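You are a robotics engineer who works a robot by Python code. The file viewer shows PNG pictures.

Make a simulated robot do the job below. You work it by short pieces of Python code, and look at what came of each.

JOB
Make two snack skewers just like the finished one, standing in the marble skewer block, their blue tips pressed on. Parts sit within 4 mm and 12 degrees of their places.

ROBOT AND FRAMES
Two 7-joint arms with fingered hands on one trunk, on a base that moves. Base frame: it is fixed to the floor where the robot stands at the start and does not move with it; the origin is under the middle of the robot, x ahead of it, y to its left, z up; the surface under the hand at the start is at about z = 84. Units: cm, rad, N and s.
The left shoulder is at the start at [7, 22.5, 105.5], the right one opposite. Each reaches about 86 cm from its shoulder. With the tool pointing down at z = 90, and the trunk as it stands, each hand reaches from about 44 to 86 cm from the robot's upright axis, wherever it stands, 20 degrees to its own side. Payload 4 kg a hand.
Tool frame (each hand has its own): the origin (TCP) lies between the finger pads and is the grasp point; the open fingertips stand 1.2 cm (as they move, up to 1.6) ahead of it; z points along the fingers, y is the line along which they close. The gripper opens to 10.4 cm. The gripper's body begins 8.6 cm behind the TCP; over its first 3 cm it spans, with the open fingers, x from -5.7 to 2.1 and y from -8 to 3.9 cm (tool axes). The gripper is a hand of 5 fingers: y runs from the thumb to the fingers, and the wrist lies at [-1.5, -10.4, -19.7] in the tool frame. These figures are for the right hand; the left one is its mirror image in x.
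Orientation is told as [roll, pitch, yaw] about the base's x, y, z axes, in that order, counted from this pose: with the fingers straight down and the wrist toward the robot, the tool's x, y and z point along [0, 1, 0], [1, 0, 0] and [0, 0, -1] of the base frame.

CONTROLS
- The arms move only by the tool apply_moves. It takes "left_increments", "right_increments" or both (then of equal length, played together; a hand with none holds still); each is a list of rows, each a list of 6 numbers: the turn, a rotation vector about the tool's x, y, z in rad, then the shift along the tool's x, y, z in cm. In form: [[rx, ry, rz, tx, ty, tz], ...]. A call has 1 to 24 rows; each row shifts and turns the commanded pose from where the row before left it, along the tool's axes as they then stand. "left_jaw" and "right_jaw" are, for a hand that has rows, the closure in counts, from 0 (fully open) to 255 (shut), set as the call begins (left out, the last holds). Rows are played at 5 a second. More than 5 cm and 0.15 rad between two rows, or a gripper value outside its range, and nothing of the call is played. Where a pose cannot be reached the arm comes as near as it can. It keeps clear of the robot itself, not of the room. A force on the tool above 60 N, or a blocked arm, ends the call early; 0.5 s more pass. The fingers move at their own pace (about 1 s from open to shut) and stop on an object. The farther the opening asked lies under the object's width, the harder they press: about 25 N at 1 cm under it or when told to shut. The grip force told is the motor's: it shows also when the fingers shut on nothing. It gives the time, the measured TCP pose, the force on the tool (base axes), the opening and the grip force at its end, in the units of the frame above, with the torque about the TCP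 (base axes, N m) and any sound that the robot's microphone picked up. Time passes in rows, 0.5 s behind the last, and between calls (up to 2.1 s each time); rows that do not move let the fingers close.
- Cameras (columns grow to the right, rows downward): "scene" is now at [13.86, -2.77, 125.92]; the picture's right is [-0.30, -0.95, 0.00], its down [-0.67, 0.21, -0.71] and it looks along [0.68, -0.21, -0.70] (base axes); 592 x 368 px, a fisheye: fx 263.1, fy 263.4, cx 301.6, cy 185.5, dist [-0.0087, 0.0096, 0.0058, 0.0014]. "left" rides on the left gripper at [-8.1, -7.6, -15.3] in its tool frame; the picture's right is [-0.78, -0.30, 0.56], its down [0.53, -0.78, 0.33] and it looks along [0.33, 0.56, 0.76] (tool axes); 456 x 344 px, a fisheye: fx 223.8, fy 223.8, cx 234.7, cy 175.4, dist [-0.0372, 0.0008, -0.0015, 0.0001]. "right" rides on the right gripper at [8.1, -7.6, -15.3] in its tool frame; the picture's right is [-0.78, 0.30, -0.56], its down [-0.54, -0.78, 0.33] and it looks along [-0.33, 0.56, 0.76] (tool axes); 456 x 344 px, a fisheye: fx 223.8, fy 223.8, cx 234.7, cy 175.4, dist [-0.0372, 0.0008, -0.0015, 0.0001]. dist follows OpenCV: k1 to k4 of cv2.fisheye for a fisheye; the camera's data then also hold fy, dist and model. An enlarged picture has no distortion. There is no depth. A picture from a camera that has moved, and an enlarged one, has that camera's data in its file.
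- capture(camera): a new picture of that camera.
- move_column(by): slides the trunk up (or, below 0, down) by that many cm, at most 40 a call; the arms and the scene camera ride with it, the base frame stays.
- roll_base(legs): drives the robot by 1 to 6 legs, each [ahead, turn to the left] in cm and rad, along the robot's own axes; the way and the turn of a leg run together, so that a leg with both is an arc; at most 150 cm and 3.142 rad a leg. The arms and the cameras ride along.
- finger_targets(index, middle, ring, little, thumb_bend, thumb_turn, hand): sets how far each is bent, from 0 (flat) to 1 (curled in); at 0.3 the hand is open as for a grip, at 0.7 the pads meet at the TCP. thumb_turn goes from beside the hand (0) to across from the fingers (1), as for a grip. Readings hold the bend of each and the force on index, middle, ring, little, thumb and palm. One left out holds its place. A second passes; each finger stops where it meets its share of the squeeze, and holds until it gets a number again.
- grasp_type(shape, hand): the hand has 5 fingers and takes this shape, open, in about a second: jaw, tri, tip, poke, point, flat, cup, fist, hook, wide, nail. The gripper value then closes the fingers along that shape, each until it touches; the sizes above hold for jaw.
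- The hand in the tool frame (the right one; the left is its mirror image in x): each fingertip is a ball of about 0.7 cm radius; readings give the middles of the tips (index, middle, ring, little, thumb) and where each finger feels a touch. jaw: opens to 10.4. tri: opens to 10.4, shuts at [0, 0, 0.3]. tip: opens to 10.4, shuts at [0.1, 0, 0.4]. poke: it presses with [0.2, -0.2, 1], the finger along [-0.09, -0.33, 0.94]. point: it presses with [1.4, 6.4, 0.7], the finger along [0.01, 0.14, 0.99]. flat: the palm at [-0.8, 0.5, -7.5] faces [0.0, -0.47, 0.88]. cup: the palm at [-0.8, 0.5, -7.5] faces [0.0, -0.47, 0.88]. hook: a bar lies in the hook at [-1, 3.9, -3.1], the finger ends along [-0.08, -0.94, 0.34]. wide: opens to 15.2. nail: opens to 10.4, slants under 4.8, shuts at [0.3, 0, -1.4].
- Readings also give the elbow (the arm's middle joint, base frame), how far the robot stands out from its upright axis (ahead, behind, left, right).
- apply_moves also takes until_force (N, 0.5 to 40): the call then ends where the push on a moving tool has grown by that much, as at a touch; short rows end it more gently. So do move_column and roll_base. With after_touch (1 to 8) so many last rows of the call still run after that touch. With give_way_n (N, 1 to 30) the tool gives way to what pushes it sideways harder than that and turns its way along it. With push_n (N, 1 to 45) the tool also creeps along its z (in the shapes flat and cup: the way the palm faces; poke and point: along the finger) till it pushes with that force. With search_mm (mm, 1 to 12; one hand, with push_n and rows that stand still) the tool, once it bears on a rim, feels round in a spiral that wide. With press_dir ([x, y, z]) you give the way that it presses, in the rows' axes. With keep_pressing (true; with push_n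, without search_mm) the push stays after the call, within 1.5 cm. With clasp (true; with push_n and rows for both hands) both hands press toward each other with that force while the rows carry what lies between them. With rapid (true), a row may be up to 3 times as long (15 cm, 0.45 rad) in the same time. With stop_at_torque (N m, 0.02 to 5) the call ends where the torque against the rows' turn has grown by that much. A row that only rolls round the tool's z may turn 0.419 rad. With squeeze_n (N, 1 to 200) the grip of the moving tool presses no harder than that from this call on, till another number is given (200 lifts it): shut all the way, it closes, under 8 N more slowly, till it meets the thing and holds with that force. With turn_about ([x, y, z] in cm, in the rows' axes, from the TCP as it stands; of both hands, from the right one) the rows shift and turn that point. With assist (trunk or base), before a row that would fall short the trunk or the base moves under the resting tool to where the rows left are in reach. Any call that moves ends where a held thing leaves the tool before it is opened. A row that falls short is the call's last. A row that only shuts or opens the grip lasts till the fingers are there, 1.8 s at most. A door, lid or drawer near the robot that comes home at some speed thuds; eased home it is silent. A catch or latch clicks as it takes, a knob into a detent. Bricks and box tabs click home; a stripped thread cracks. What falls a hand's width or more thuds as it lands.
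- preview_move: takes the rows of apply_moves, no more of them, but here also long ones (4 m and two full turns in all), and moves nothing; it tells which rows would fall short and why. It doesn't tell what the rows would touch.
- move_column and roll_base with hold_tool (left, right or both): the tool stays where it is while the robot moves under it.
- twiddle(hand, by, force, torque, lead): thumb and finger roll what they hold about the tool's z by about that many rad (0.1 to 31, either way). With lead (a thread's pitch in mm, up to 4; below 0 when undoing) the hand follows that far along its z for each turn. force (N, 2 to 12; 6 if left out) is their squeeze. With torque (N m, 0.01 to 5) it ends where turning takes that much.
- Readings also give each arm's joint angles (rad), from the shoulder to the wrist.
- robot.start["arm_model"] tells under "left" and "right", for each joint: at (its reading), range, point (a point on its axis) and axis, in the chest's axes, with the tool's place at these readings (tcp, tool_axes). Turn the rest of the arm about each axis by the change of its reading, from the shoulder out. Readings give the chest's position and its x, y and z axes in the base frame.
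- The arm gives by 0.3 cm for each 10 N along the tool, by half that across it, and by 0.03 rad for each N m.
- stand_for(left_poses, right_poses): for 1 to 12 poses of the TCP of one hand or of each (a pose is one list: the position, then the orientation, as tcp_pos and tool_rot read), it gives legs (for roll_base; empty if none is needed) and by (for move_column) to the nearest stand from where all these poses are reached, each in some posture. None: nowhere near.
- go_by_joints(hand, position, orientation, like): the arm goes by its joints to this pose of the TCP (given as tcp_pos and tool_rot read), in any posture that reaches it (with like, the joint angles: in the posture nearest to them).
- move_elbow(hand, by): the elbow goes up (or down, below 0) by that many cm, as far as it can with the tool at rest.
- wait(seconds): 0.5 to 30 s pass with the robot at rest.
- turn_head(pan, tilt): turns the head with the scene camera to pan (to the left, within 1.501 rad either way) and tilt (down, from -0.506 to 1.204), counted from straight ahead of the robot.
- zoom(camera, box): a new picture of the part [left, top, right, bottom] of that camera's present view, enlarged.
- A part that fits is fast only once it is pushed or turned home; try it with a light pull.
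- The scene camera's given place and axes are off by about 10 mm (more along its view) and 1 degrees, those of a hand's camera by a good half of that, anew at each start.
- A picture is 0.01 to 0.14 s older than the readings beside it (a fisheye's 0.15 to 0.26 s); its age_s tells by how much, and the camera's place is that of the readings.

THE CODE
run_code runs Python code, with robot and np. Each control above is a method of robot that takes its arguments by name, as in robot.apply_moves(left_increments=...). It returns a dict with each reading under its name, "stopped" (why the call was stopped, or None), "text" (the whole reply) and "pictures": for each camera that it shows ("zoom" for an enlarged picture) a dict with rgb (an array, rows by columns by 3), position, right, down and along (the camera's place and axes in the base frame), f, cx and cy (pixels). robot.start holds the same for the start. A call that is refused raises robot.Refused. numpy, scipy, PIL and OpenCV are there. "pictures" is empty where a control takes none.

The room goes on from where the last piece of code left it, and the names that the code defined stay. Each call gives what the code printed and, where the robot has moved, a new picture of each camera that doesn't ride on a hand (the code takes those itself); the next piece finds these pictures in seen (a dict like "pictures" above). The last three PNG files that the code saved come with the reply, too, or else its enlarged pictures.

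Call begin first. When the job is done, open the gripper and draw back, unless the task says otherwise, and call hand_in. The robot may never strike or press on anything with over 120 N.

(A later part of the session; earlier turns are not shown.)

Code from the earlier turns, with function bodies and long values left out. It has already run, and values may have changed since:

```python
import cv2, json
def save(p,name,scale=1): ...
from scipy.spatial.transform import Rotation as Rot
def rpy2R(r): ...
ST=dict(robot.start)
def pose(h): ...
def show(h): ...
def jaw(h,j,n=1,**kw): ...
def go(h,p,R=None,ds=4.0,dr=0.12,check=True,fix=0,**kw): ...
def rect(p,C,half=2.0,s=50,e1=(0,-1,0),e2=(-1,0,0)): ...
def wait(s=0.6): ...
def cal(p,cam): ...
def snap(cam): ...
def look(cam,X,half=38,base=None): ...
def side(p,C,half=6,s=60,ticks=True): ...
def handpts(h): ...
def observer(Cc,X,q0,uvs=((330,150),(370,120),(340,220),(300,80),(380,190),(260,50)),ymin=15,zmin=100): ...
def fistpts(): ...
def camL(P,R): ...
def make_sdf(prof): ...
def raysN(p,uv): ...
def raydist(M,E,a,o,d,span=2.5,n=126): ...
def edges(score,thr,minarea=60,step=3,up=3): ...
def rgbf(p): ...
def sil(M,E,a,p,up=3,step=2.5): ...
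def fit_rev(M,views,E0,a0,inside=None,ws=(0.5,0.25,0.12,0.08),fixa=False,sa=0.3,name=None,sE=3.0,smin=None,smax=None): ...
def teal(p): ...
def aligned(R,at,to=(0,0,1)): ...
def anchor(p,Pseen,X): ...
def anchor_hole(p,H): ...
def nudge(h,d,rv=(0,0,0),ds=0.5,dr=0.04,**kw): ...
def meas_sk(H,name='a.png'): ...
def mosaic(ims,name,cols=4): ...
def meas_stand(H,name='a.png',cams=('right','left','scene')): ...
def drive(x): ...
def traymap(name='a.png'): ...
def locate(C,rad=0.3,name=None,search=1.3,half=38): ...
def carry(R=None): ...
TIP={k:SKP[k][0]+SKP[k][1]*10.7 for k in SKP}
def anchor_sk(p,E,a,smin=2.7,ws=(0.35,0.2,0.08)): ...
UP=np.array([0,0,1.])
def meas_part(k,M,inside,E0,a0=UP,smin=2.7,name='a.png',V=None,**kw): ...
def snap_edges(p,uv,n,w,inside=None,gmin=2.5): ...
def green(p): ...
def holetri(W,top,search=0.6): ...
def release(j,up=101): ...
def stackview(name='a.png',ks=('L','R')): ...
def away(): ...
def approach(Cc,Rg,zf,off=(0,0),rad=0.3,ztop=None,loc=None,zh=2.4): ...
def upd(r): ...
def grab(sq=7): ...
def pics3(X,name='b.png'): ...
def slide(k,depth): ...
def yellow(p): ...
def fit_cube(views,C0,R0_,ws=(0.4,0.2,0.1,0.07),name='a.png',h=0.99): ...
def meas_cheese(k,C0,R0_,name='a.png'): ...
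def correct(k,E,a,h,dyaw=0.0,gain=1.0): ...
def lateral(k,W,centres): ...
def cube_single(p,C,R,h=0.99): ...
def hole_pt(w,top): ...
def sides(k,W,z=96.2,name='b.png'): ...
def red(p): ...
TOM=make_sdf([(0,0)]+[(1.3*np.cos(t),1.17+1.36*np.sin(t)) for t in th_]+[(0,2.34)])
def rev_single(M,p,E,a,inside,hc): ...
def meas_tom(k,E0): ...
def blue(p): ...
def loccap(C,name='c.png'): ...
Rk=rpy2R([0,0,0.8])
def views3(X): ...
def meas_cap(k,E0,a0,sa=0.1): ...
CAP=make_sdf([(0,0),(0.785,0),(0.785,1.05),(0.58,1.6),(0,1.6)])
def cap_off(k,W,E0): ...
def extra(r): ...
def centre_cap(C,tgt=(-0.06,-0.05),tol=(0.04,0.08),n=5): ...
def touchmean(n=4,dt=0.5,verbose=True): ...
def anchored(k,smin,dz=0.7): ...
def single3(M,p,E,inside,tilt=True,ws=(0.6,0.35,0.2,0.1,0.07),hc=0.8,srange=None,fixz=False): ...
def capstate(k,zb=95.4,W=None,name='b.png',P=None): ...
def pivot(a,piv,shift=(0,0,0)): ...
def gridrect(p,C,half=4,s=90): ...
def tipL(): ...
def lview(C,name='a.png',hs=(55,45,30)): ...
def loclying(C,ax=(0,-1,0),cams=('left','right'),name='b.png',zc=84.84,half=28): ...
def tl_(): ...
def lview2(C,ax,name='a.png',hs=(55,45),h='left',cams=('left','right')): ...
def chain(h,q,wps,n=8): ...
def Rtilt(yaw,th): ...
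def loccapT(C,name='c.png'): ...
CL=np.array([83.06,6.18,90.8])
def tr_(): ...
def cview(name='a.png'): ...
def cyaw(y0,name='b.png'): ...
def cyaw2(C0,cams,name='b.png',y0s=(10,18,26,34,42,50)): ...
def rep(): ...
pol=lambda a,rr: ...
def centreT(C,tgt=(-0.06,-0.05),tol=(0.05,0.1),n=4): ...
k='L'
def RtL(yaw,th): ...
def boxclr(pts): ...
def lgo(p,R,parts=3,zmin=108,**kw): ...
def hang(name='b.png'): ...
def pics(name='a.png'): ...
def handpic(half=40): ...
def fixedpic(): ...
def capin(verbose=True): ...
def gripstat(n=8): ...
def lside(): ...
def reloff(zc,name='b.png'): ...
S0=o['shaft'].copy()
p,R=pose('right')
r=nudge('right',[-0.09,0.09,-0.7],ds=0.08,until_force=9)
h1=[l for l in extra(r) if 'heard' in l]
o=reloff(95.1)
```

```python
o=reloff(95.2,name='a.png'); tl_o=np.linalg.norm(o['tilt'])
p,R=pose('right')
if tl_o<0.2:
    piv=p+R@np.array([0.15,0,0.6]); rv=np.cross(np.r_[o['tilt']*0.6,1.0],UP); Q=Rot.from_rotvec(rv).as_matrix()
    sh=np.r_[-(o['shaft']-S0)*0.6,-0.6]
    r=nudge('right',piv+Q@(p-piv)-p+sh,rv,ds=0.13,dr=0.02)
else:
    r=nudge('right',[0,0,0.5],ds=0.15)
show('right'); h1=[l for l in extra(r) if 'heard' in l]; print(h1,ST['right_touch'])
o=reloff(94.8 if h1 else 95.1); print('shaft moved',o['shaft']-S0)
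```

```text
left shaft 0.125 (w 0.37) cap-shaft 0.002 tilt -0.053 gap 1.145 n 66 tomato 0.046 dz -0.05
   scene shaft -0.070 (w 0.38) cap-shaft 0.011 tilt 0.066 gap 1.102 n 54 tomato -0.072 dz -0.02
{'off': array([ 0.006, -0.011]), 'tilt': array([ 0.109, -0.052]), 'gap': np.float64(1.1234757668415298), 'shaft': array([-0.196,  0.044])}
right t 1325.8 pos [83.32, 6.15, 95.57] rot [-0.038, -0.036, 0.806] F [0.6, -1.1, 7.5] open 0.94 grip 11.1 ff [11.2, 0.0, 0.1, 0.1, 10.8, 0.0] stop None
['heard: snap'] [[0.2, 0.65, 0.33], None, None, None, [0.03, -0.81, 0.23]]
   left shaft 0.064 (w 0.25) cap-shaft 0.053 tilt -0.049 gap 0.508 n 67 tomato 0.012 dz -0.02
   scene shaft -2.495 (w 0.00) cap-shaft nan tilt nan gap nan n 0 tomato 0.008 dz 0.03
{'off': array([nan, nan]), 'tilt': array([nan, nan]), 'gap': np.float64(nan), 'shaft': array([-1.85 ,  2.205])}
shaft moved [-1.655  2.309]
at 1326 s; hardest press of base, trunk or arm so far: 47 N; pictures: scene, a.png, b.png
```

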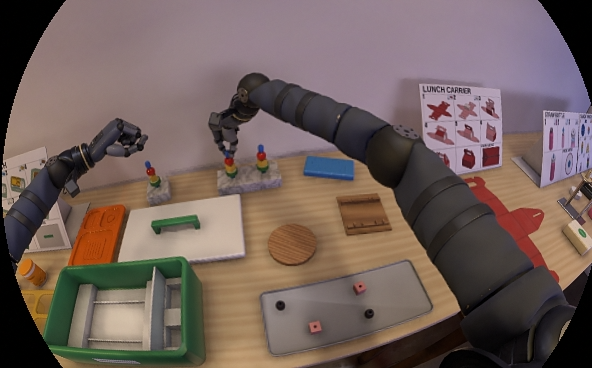

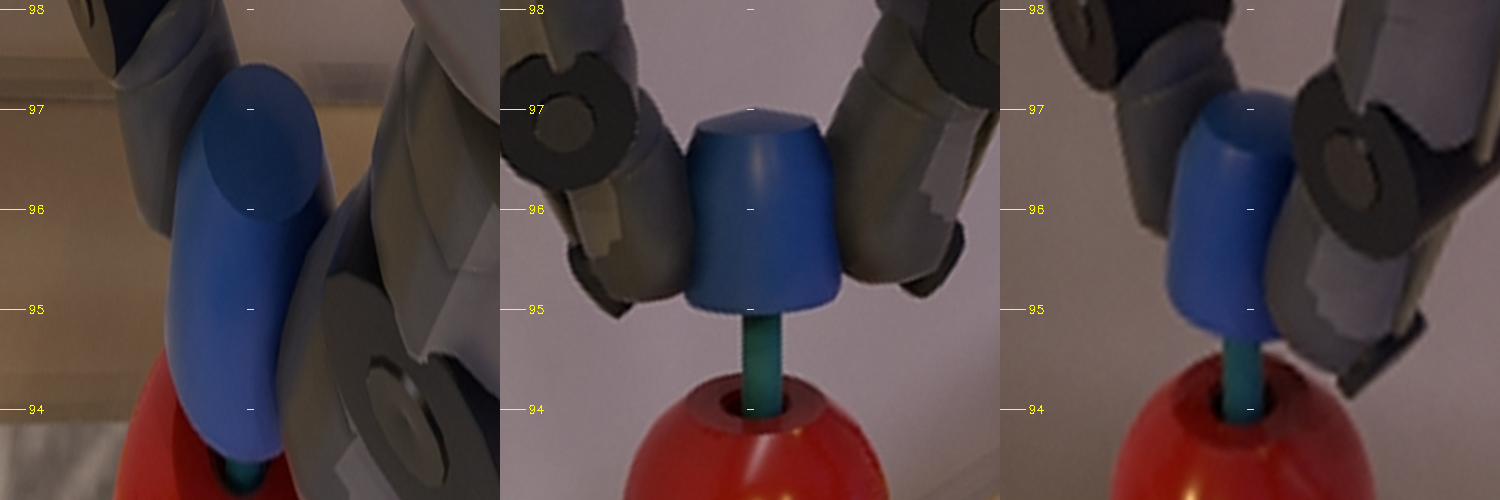

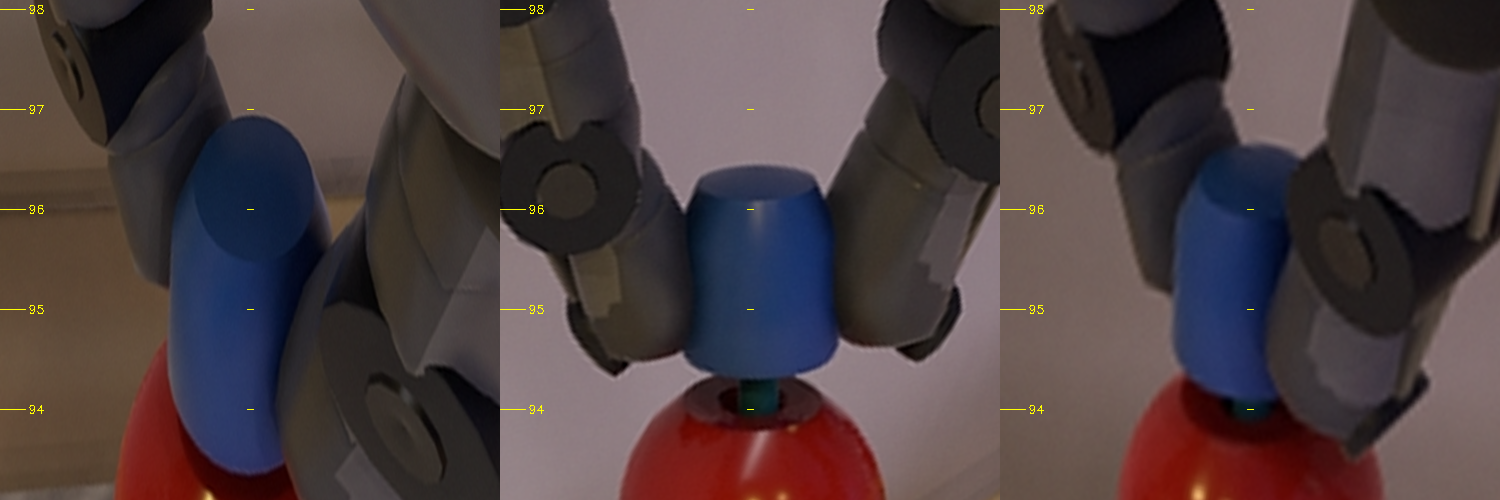

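```python
r=nudge('right',[0,0,0.25],ds=0.08); show('right')
r=jaw('right',190,n=3); show('right'); print([l for l in extra(r) if 'heard' in l])
r=nudge('right',[0,0,3.5],ds=0.6); r=nudge('right',[0,0,3.5],ds=1.5); r=go('right',[76,-6,104],Rk,ds=2); wait(1.2); show('right'); print(extra(r))
stL=capstate('L',zb=94.7,name='t.png'); stR=capstate('R',zb=94.7,name='t.png')
y=cyaw2(CL,(('left',20),('right',26),('scene',13)),y0s=(5,15,25,35,45,55,65))
stackview('a.png')
```

```text
right t 1326.7 pos [83.37, 6.11, 95.6] rot [-0.036, -0.033, 0.805] F [0.5, -0.2, 4.3] open 0.94 grip 11.0 ff [11.1, 0.1, 0.1, 0.0, 10.7, 0.1] stop None
right t 1329.2 pos [83.25, 6.09, 95.69] rot [-0.038, -0.031, 0.805] F [-0.4, 0.4, 0.0] open 2.74 grip 0.0 ff [0.0, 0.0, 0.1, 0.0, 0.0, 0.0] stop None
[]
right t 1335.1 pos [75.99, -6.0, 103.98] rot [-0.003, -0.004, 0.799] F [0.0, -0.4, -0.7] open 2.73 grip 0.0 ff [0.0, 0.0, 0.1, 0.0, 0.0, 0.1] stop None
['hardest press of base, trunk or arm so far: 47 N', 'stops so far: 1']
   left cap lat 0.221 tilt -0.017 (n 88)  shaft lat -0.177 (n 5)  tomato lat 0.146 dz -0.07  gap over tomato 0.534
   scene cap lat 0.062 tilt 0.030 (n 83)  shaft lat nan (n 0)  tomato lat 0.054 dz 0.06  gap over tomato 0.498
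{'cap': array([-0.21 , -0.091]), 'tilt': array([ 0.042, -0.024]), 'shaft': array([nan, nan]), 'gap': np.float64(0.5159542647472435)}
   left cap lat 0.149 tilt -0.014 (n 75)  shaft lat 0.136 (n 10)  tomato lat 0.089 dz -0.09  gap over tomato 0.555
   scene cap lat -0.045 tilt 0.009 (n 80)  shaft lat nan (n 0)  tomato lat -0.115 dz 0.06  gap over tomato 0.524
{'cap': array([-0.206,  0.049]), 'tilt': array([ 0.022, -0.009]), 'shaft': array([nan, nan]), 'gap': np.float64(0.5397428121107168)}
left yaw -37.6 d [-0.058 -0.067 -0.057] 77 96
right yaw 52.7 d [0.172 0.036 0.049] 72 94
scene yaw -38.9 d [ 0.081 -0.041  0.03 ] 62 74
at 1335 s; hardest press of base, trunk or arm so far: 47 N; pictures: scene, t.png, b.png, a.png
```

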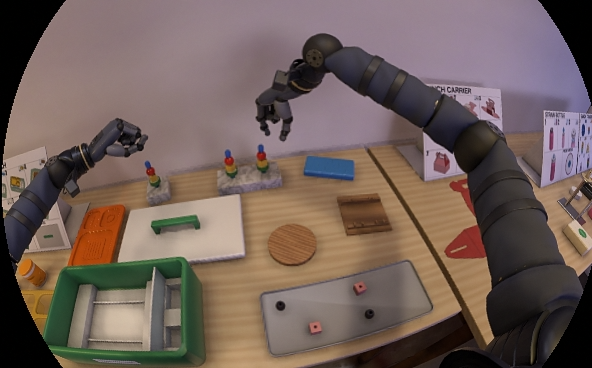

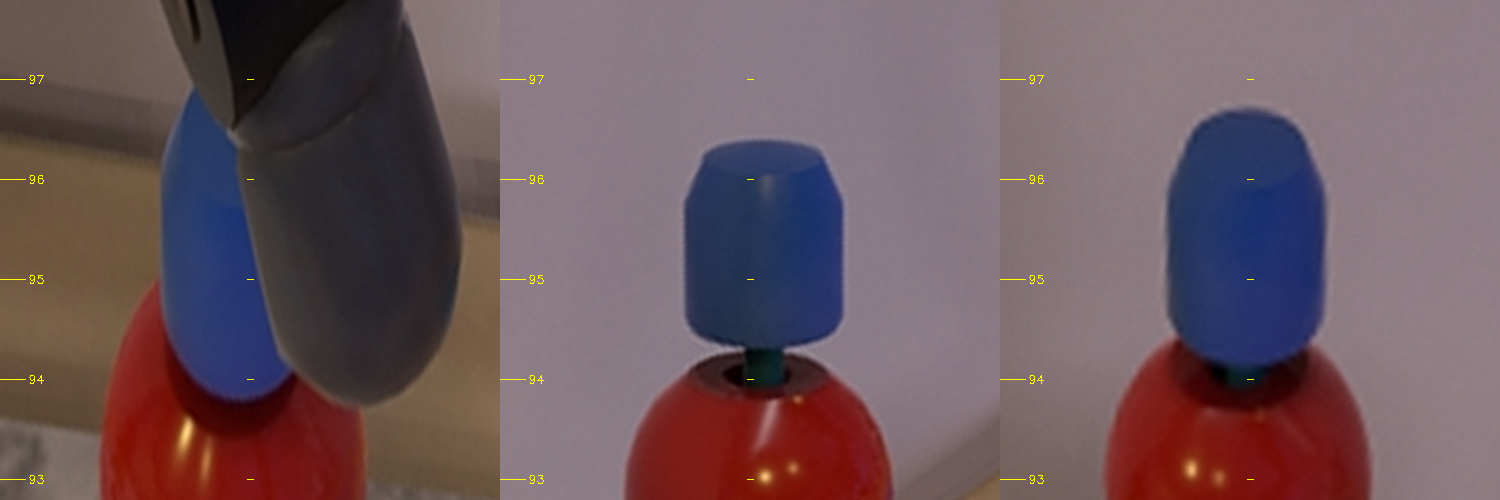

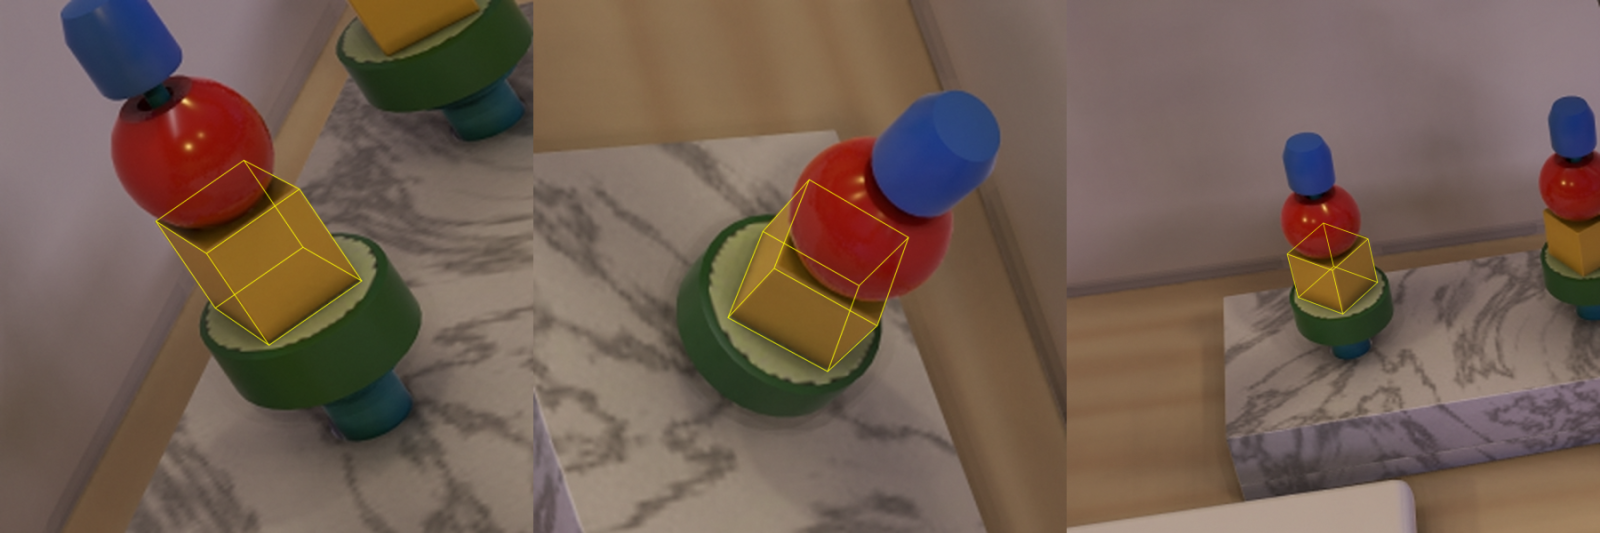

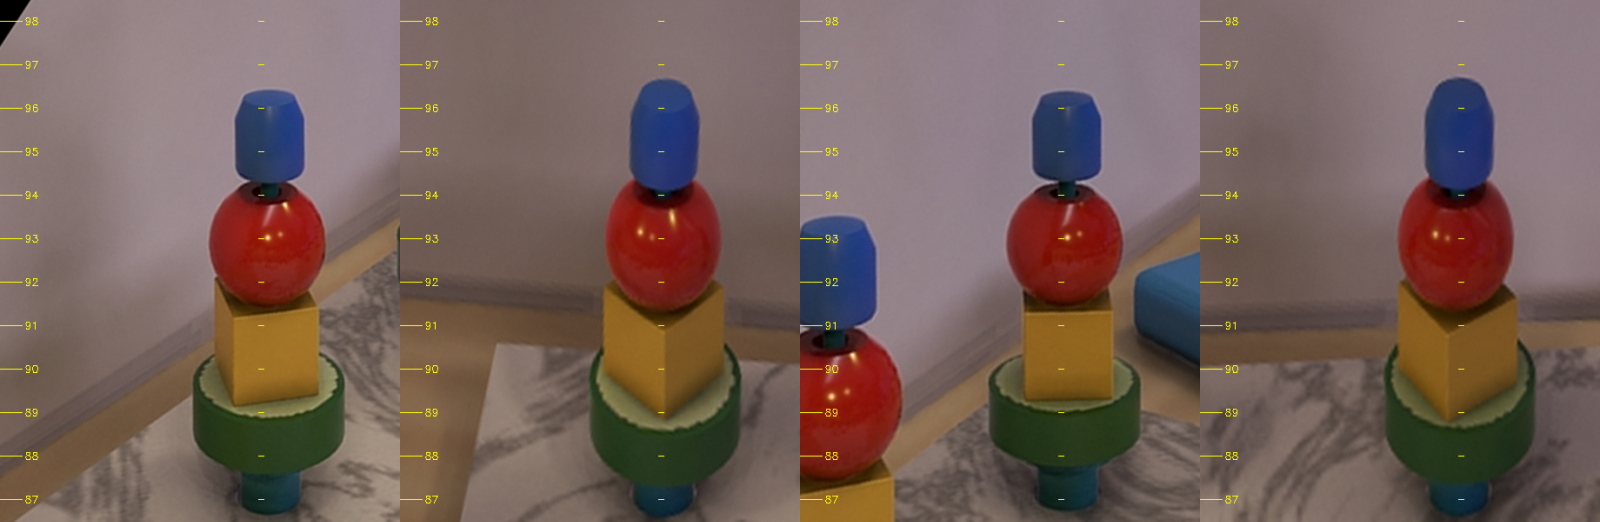

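```python
Rk2=rpy2R([0,0,0.95]); Pc=np.array([83.2,6.12,95.85])
r=go('right',Pc+[0,0,5],Rk2,ds=2); r=go('right',Pc+[0,0,2.2],Rk2,ds=0.6); wait(1.0)
Ccap=np.array([83.08,6.15,94.7]); v=look('right',Ccap+[0,0,0.8],half=40)
E,a,q=fit_rev(CAP,[v],Ccap,UP,blue,fixa=True,sE=[3,3,0.002],name='t.png'); p,R=pose('right'); print(E,q,R.T@(E-p))
tgt=E+[0,0,1.2]-Rk2@np.array([0.06,0,0]); r=nudge('right',tgt-p,ds=0.2,until_force=2.5); wait(1.0); show('right')
e,v=capin(); save(v,'a.png',1.3)
o=views3(TIP['L']+[0,0,0.3]); mosaic([side(w,np.array([TIP[k][0],TIP[k][1],95.3]),half=3.0,s=85) for w in o],'b.png',3)
```

```text
[83.152  6.075 94.7  ] [(132, 132, 0.008)] [-0.053 -0.135  3.27 ]
right t 1343.1 pos [83.12, 5.87, 95.91] rot [-0.002, 0.004, 0.95] F [0.0, -0.1, 0.2] open 2.73 grip 0.1 ff [0.1, 0.0, 0.1, 0.0, 0.1, 0.0] stop None
  t 1343.1 cap in hand [-0.043  0.292  1.339] [(103, 133, 0.013)]
at 1343 s; hardest press of base, trunk or arm so far: 47 N; pictures: scene, t.png, a.png, b.png
```

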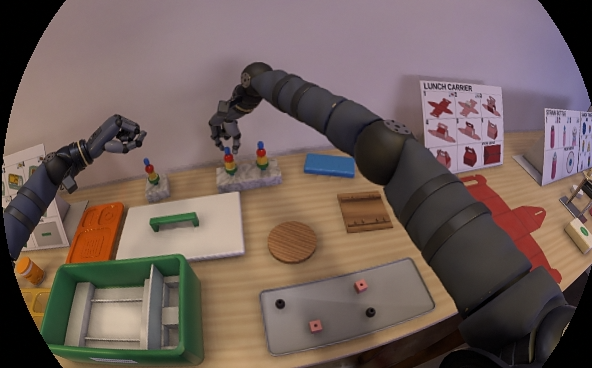

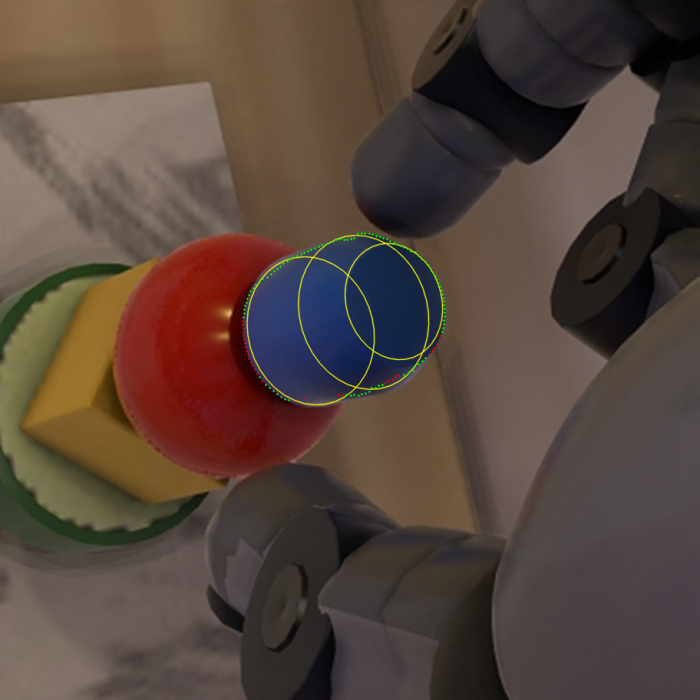

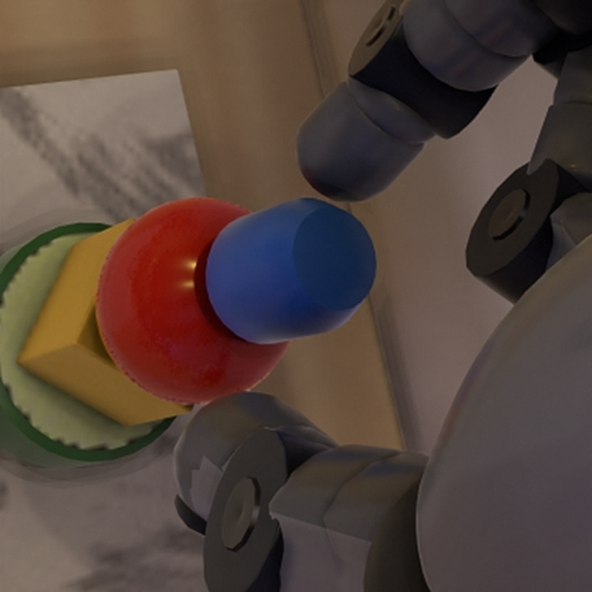

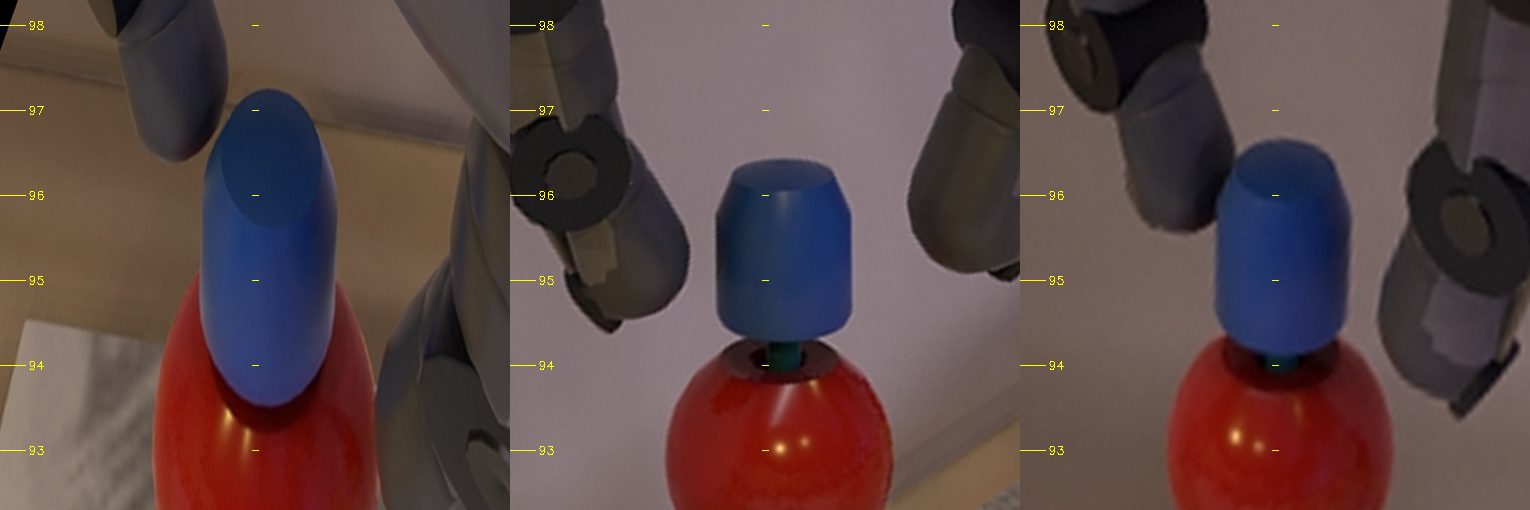

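```python
p,R=pose('right'); r=nudge('right',R@np.array([0,0.25,0]),ds=0.12)
r=jaw('right',255,n=6,squeeze_n=5); wait(0.6); show('right'); print(ST['right_touch'])
assert min(ST['right_finger forces'][0],ST['right_finger forces'][4])>1.5
C_=np.array([TIP['L'][0],TIP['L'][1],92.5]); sv=lambda: side(look('left',C_,half=42),C_,half=6,s=55)[:,130:530].copy()
i0=sv()
r=nudge('right',[0,0,0.35],ds=0.08); wait(1.0); show('right'); i1=sv()
r=nudge('right',[0,0,0],rv=(0,0,-0.35),dr=0.05); wait(0.8); i2=sv()
r=nudge('right',[0,0,-0.6],ds=0.06,until_force=1.6); wait(1.0); show('right'); i3=sv(); print([l for l in extra(r) if 'heard' in l])
mosaic([i0,i1,i2,i3],'a.png',4)
y=cyaw2(CL,(('left',20),('scene',13)),y0s=(15,25,35,45,55))
```

```text
right t 1346.6 pos [83.2, 6.23, 95.81] rot [-0.003, 0.001, 0.951] F [0.2, 0.0, 0.3] open 1.1 grip 5.0 ff [4.3, 0.0, 0.0, 0.0, 4.4, 0.1] stop None
[[0.2, 0.5, 0.35], None, None, None, [0.0, -1.07, 0.2]]
right t 1349.0 pos [83.32, 6.27, 96.12] rot [-0.003, 0.001, 0.951] F [0.6, 0.1, 0.4] open 1.1 grip 4.9 ff [4.6, 0.0, 0.0, 0.0, 4.5, 0.0] stop None
STOPPED stopped in row 10 (right hand): the force on the tool changed by as much as was asked; the commanded pose now lies on the row's line, as far along as the tool got
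right t 1355.7 pos [83.16, 6.21, 95.56] rot [0.002, -0.001, 0.6] F [0.5, 0.1, 0.9] open 1.17 grip 4.6 ff [4.1, 0.0, 0.0, 0.1, 4.0, 0.1] stop None
[]
left yaw 38.2 d [-0.18  -0.062  0.001] 113 113
scene yaw 37.6 d [ 0.033 -0.111  0.018] 57 73
at 1356 s; hardest press of base, trunk or arm so far: 47 N; pictures: scene, a.png, b.png
```

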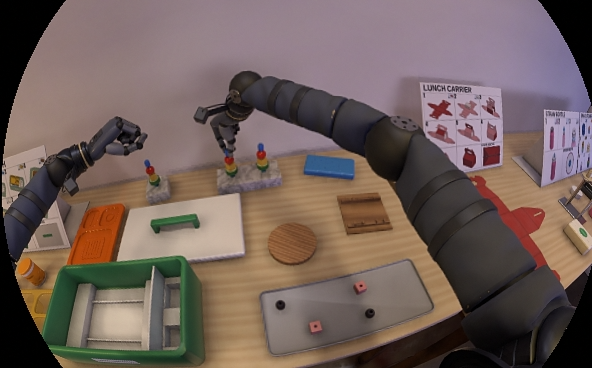

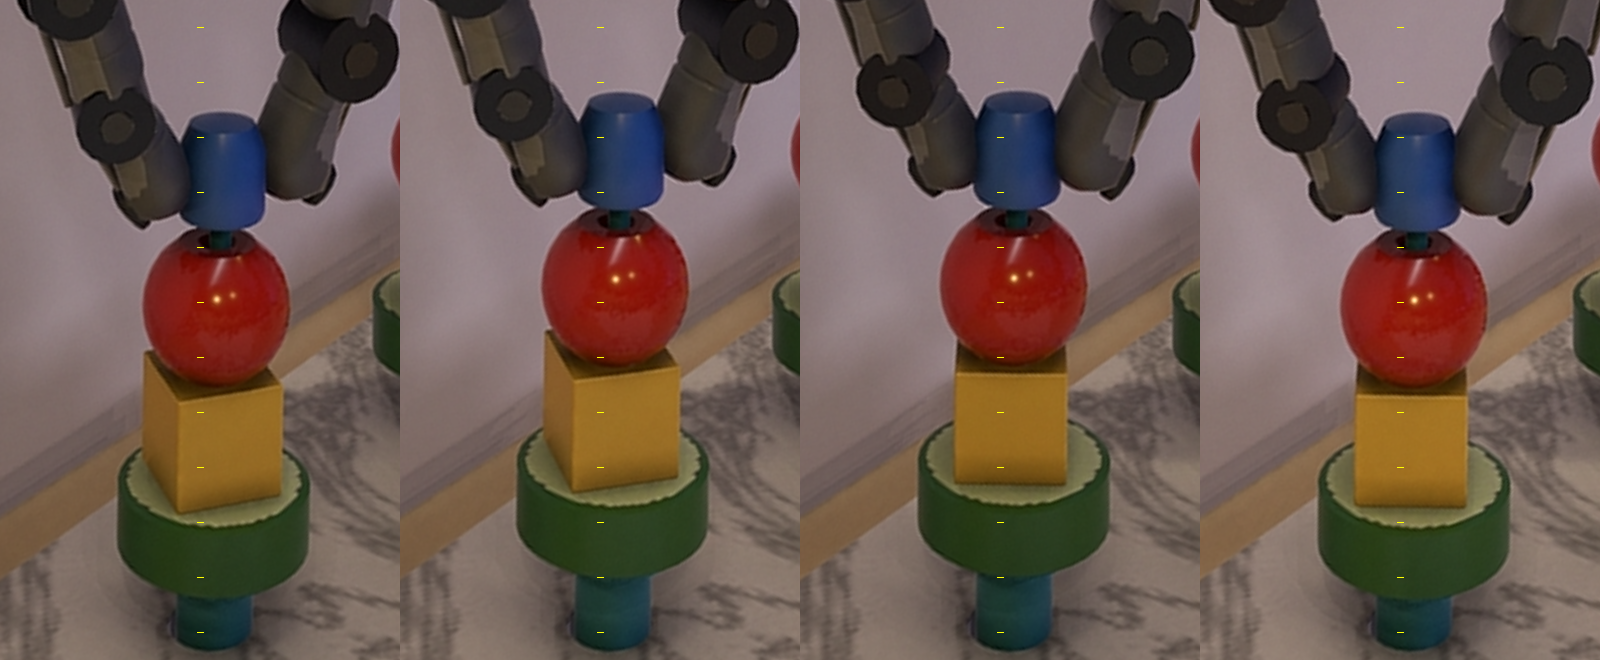

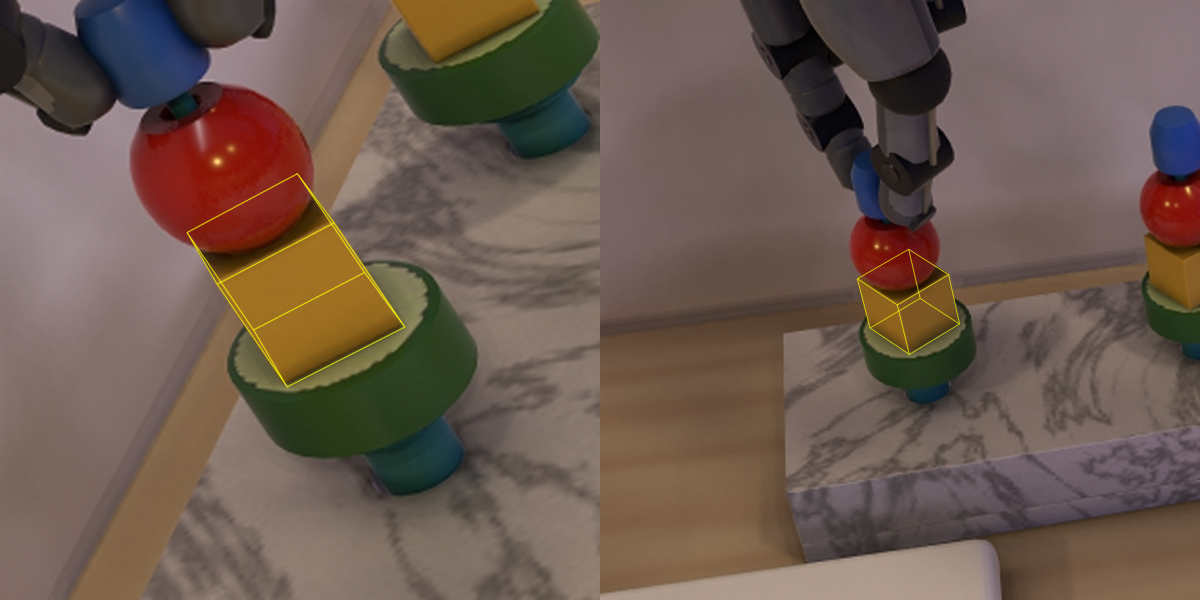

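```python
r=nudge('right',[0,0,0.0],rv=(0,0,-0.1),dr=0.03); wait(0.6)
r=jaw('right',205,n=2); r=jaw('right',185,n=3); show('right')
r=nudge('right',[0,0,3.5],ds=0.6); r=nudge('right',[0,0,3.5],ds=1.5); r=go('right',[74,-4,104],Rk,ds=2); wait(1.5); print(extra(r))
print('L'); y=cyaw2(CL,(('left',20),('right',26),('scene',13)),y0s=(15,25,35,45))
print('R'); y=cyaw2(np.array([83.45,-2.85,90.8]),(('left',18),('scene',13)),y0s=(15,25,35,45),name='t.png')
stL=capstate('L',zb=94.7,name='t.png')
ims=[]
for C in ([83.76,29.7,91],[83.08,6.2,91],[83.43,-2.87,91]):
    C=np.array(C,float); ims.append(side(look('scene',C,half=32),C,half=7.5,s=50)[:,175:575].copy())
mosaic(ims,'a.png',3)
```

```text
right t 1360.2 pos [83.14, 6.2, 95.54] rot [0.002, -0.001, 0.501] F [0.9, 1.3, 0.0] open 3.05 grip 0.0 ff [0.1, 0.1, 0.1, 0.0, 0.0, 0.1] stop None
['hardest press of base, trunk or arm so far: 47 N', 'stops so far: 1']
L
left yaw 37.1 d [-0.069 -0.045 -0.007] 102 115
right yaw 33.5 d [ 0.044 -0.109  0.006] 82 85
scene yaw 33.3 d [ 0.061 -0.113  0.048] 68 72
R
left yaw 33.6 d [-0.171 -0.092 -0.008] 89 92
scene yaw 33.1 d [0.071 0.056 0.033] 67 72
   left cap lat 0.234 tilt -0.028 (n 85)  shaft lat -0.179 (n 5)  tomato lat 0.177 dz -0.03  gap over tomato 0.529
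   scene cap lat 0.104 tilt 0.003 (n 81)  shaft lat nan (n 0)  tomato lat 0.101 dz 0.05  gap over tomato 0.520
{'cap': array([-0.194, -0.131]), 'tilt': array([0.035, 0.002]), 'shaft': array([nan, nan]), 'gap': np.float64(0.5245418685431744)}
at 1366 s; hardest press of base, trunk or arm so far: 47 N; pictures: scene, b.png, t.png, a.png
```

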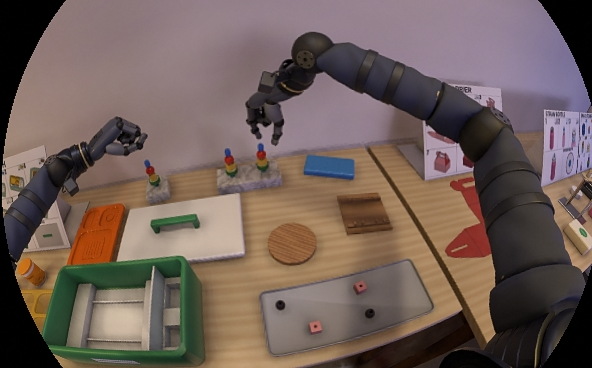

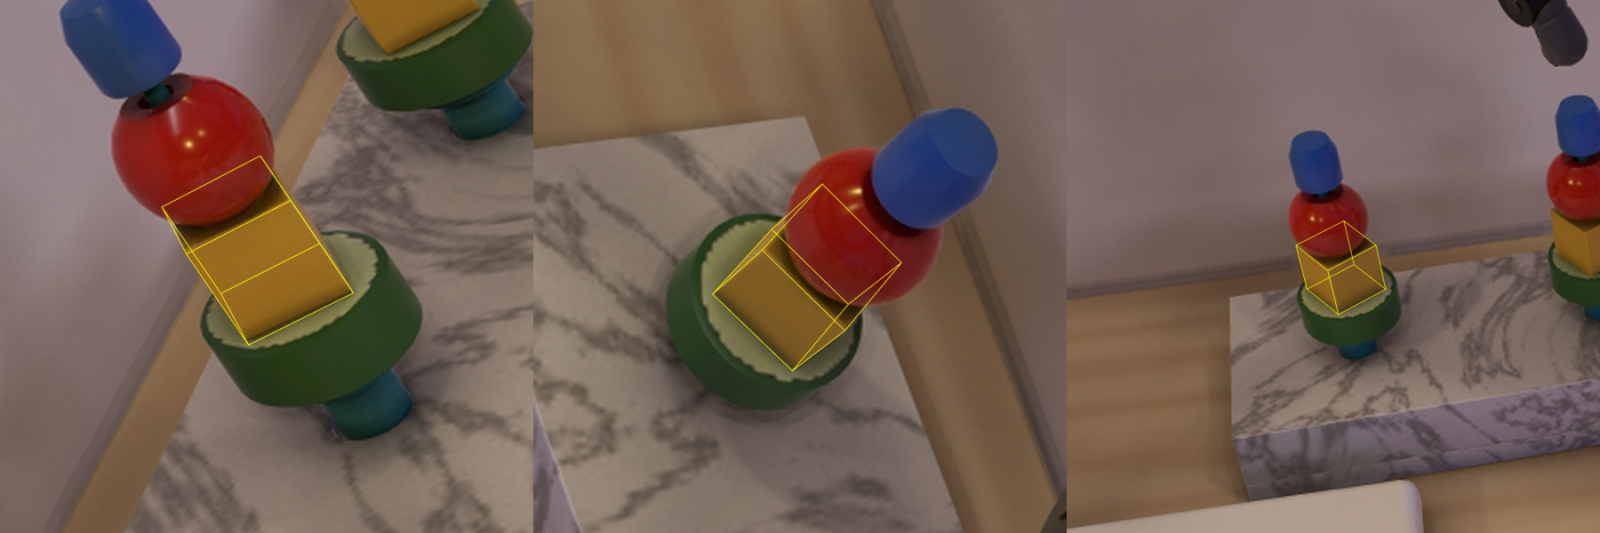

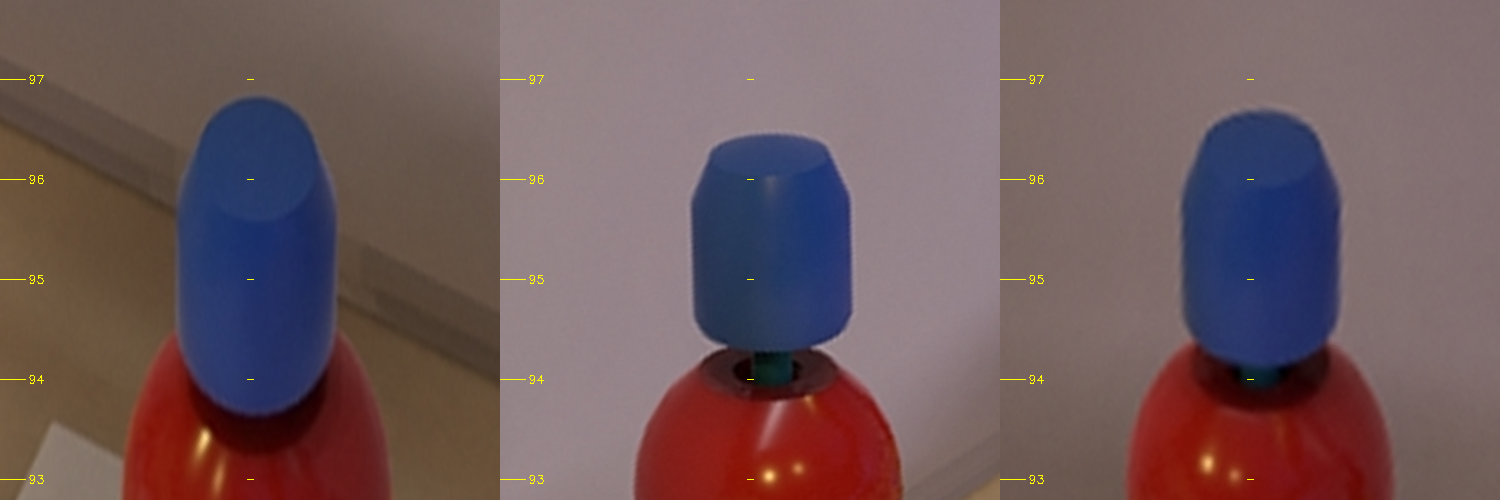

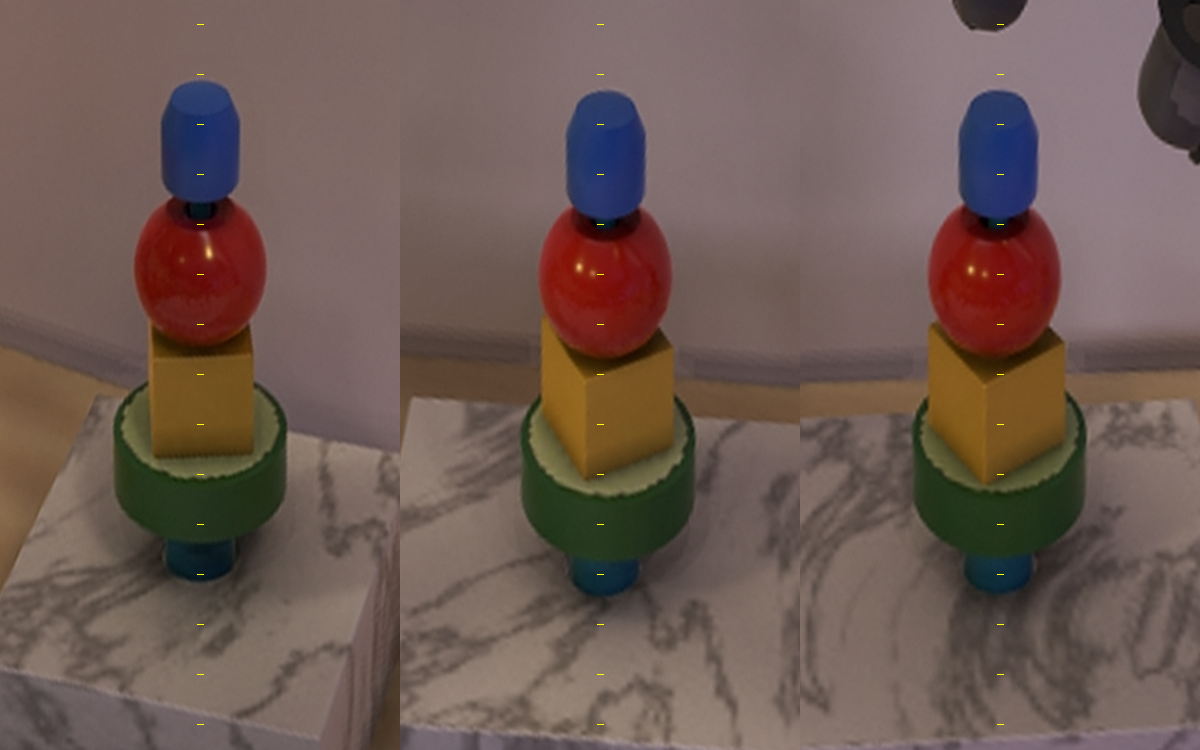

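```python
r=go('right',[66,-24,108],rpy2R([0,0,0.4]),ds=3); r=upd(robot.grasp_type(shape='jaw',hand='right')); r=jaw('right',0,n=2,squeeze_n=200); print(extra(r))
r=lgo([69,27,112],rpy2R([0,-0.3,-0.6]),parts=3,zmin=112,ds=2.5,dr=0.1); r=upd(robot.grasp_type(shape='jaw',hand='left')); r=jaw('left',0,n=2,squeeze_n=200)
wait(3.0); show('left'); show('right')
s0=cal(robot.start['pictures']['scene'],'scene'); s1=snap('scene')
ims=[]
for C,h in (([43,24,95.0],22),([66,14,86.3],22),([48,-14,84.5],22)):
    a_=rect(s0,np.array(C,float),h,11)[0].copy(); b_=rect(s1,np.array(C,float),h,11)[0].copy()
    for im in (a_,b_):
        for g in range(0,484,55):
            for gg in range(0,484,55): cv2.drawMarker(im,(g,gg),(255,255,0),cv2.MARKER_CROSS,5,1)
    ims.append((a_,b_))
mosaic([i[0] for i in ims]+[i[1] for i in ims],'a.png',3)
B=look('scene',np.array([83,12,91.]),half=85); save(B,'b.png',1.6)
```

```text
['hardest press of base, trunk or arm so far: 47 N', 'stops so far: 1']
  elbow [33.19, 52.17, 112.12] clear 11.3 []
  elbow [31.55, 52.83, 115.33] clear 14.1 []
  elbow [31.83, 52.58, 117.47] clear 15.6 []
left t 1377.4 pos [69.11, 27.14, 112.02] rot [0.004, -0.298, -0.599] F [0.4, 0.2, -0.5] open 10.08 grip 0.0 ff [0.0, 0.0, 0.0, 0.0, 0.1, 0.1] stop None
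right t 1377.4 pos [66.09, -24.0, 108.13] rot [-0.001, -0.006, 0.406] F [0.1, 0.2, 0.1] open 9.79 grip 0.1 ff [0.0, 0.0, 0.0, 0.1, 0.0, 0.0] stop None
at 1379 s; hardest press of base, trunk or arm so far: 47 N; pictures: scene, a.png, b.png
```

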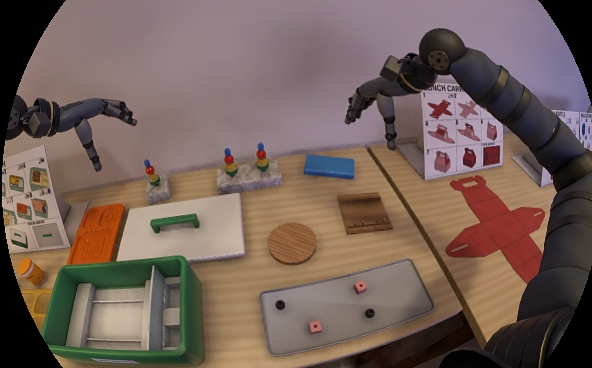

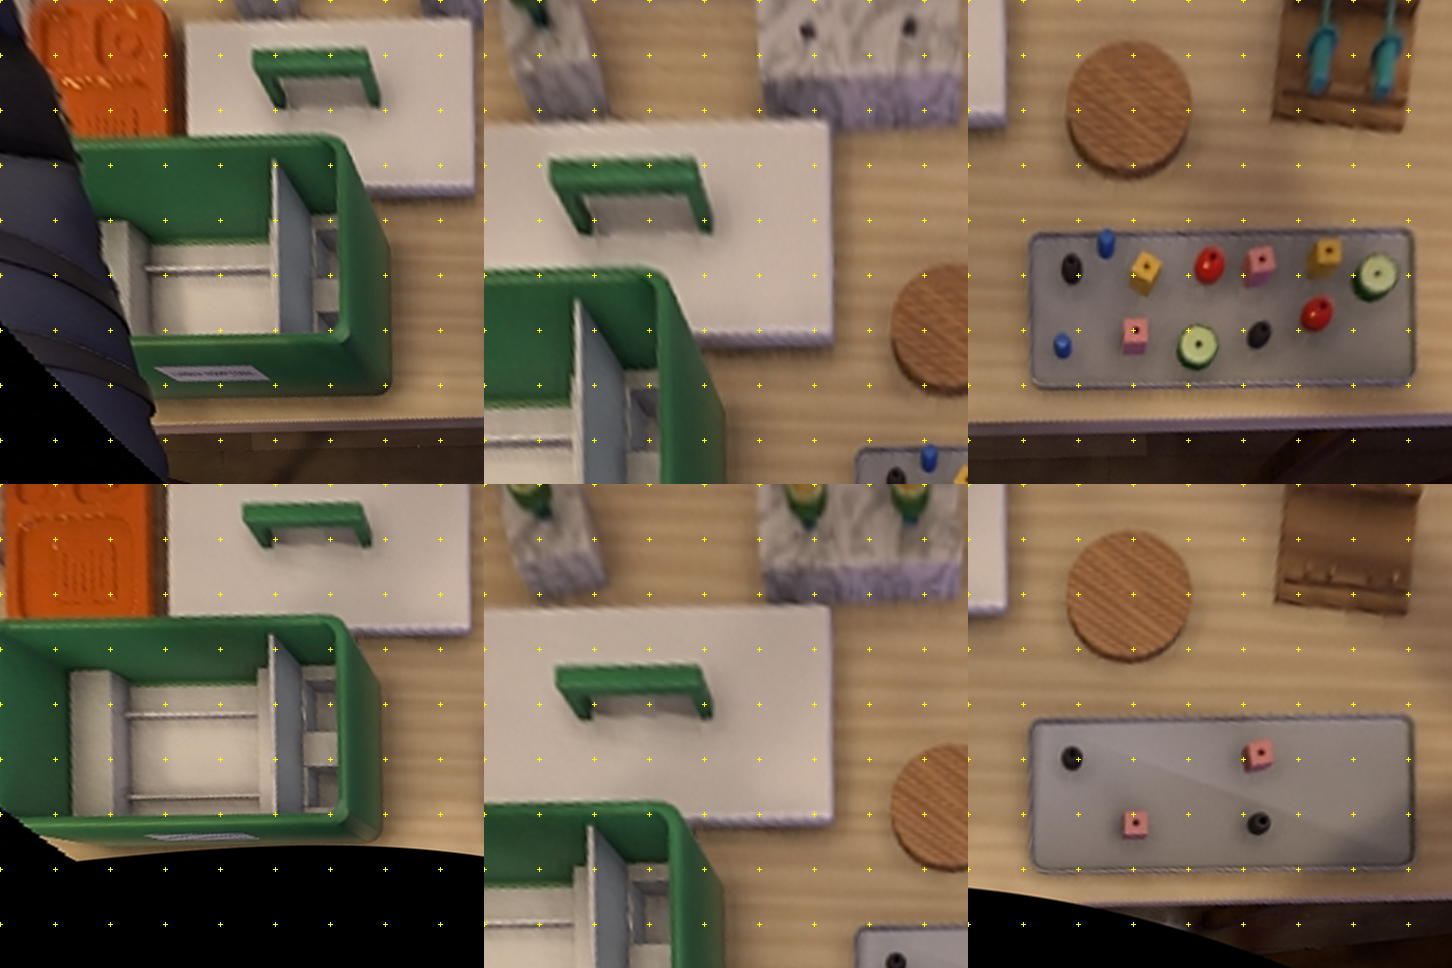

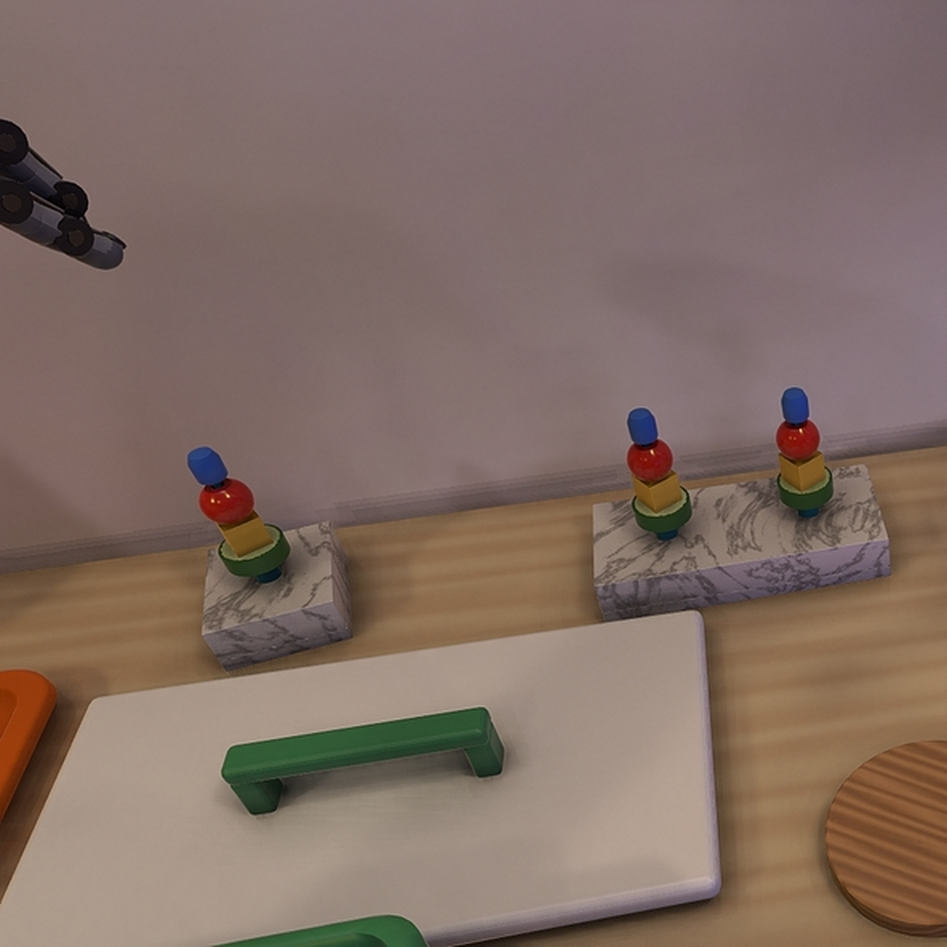

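Request:
hand_in()

```text
Handed in.
```

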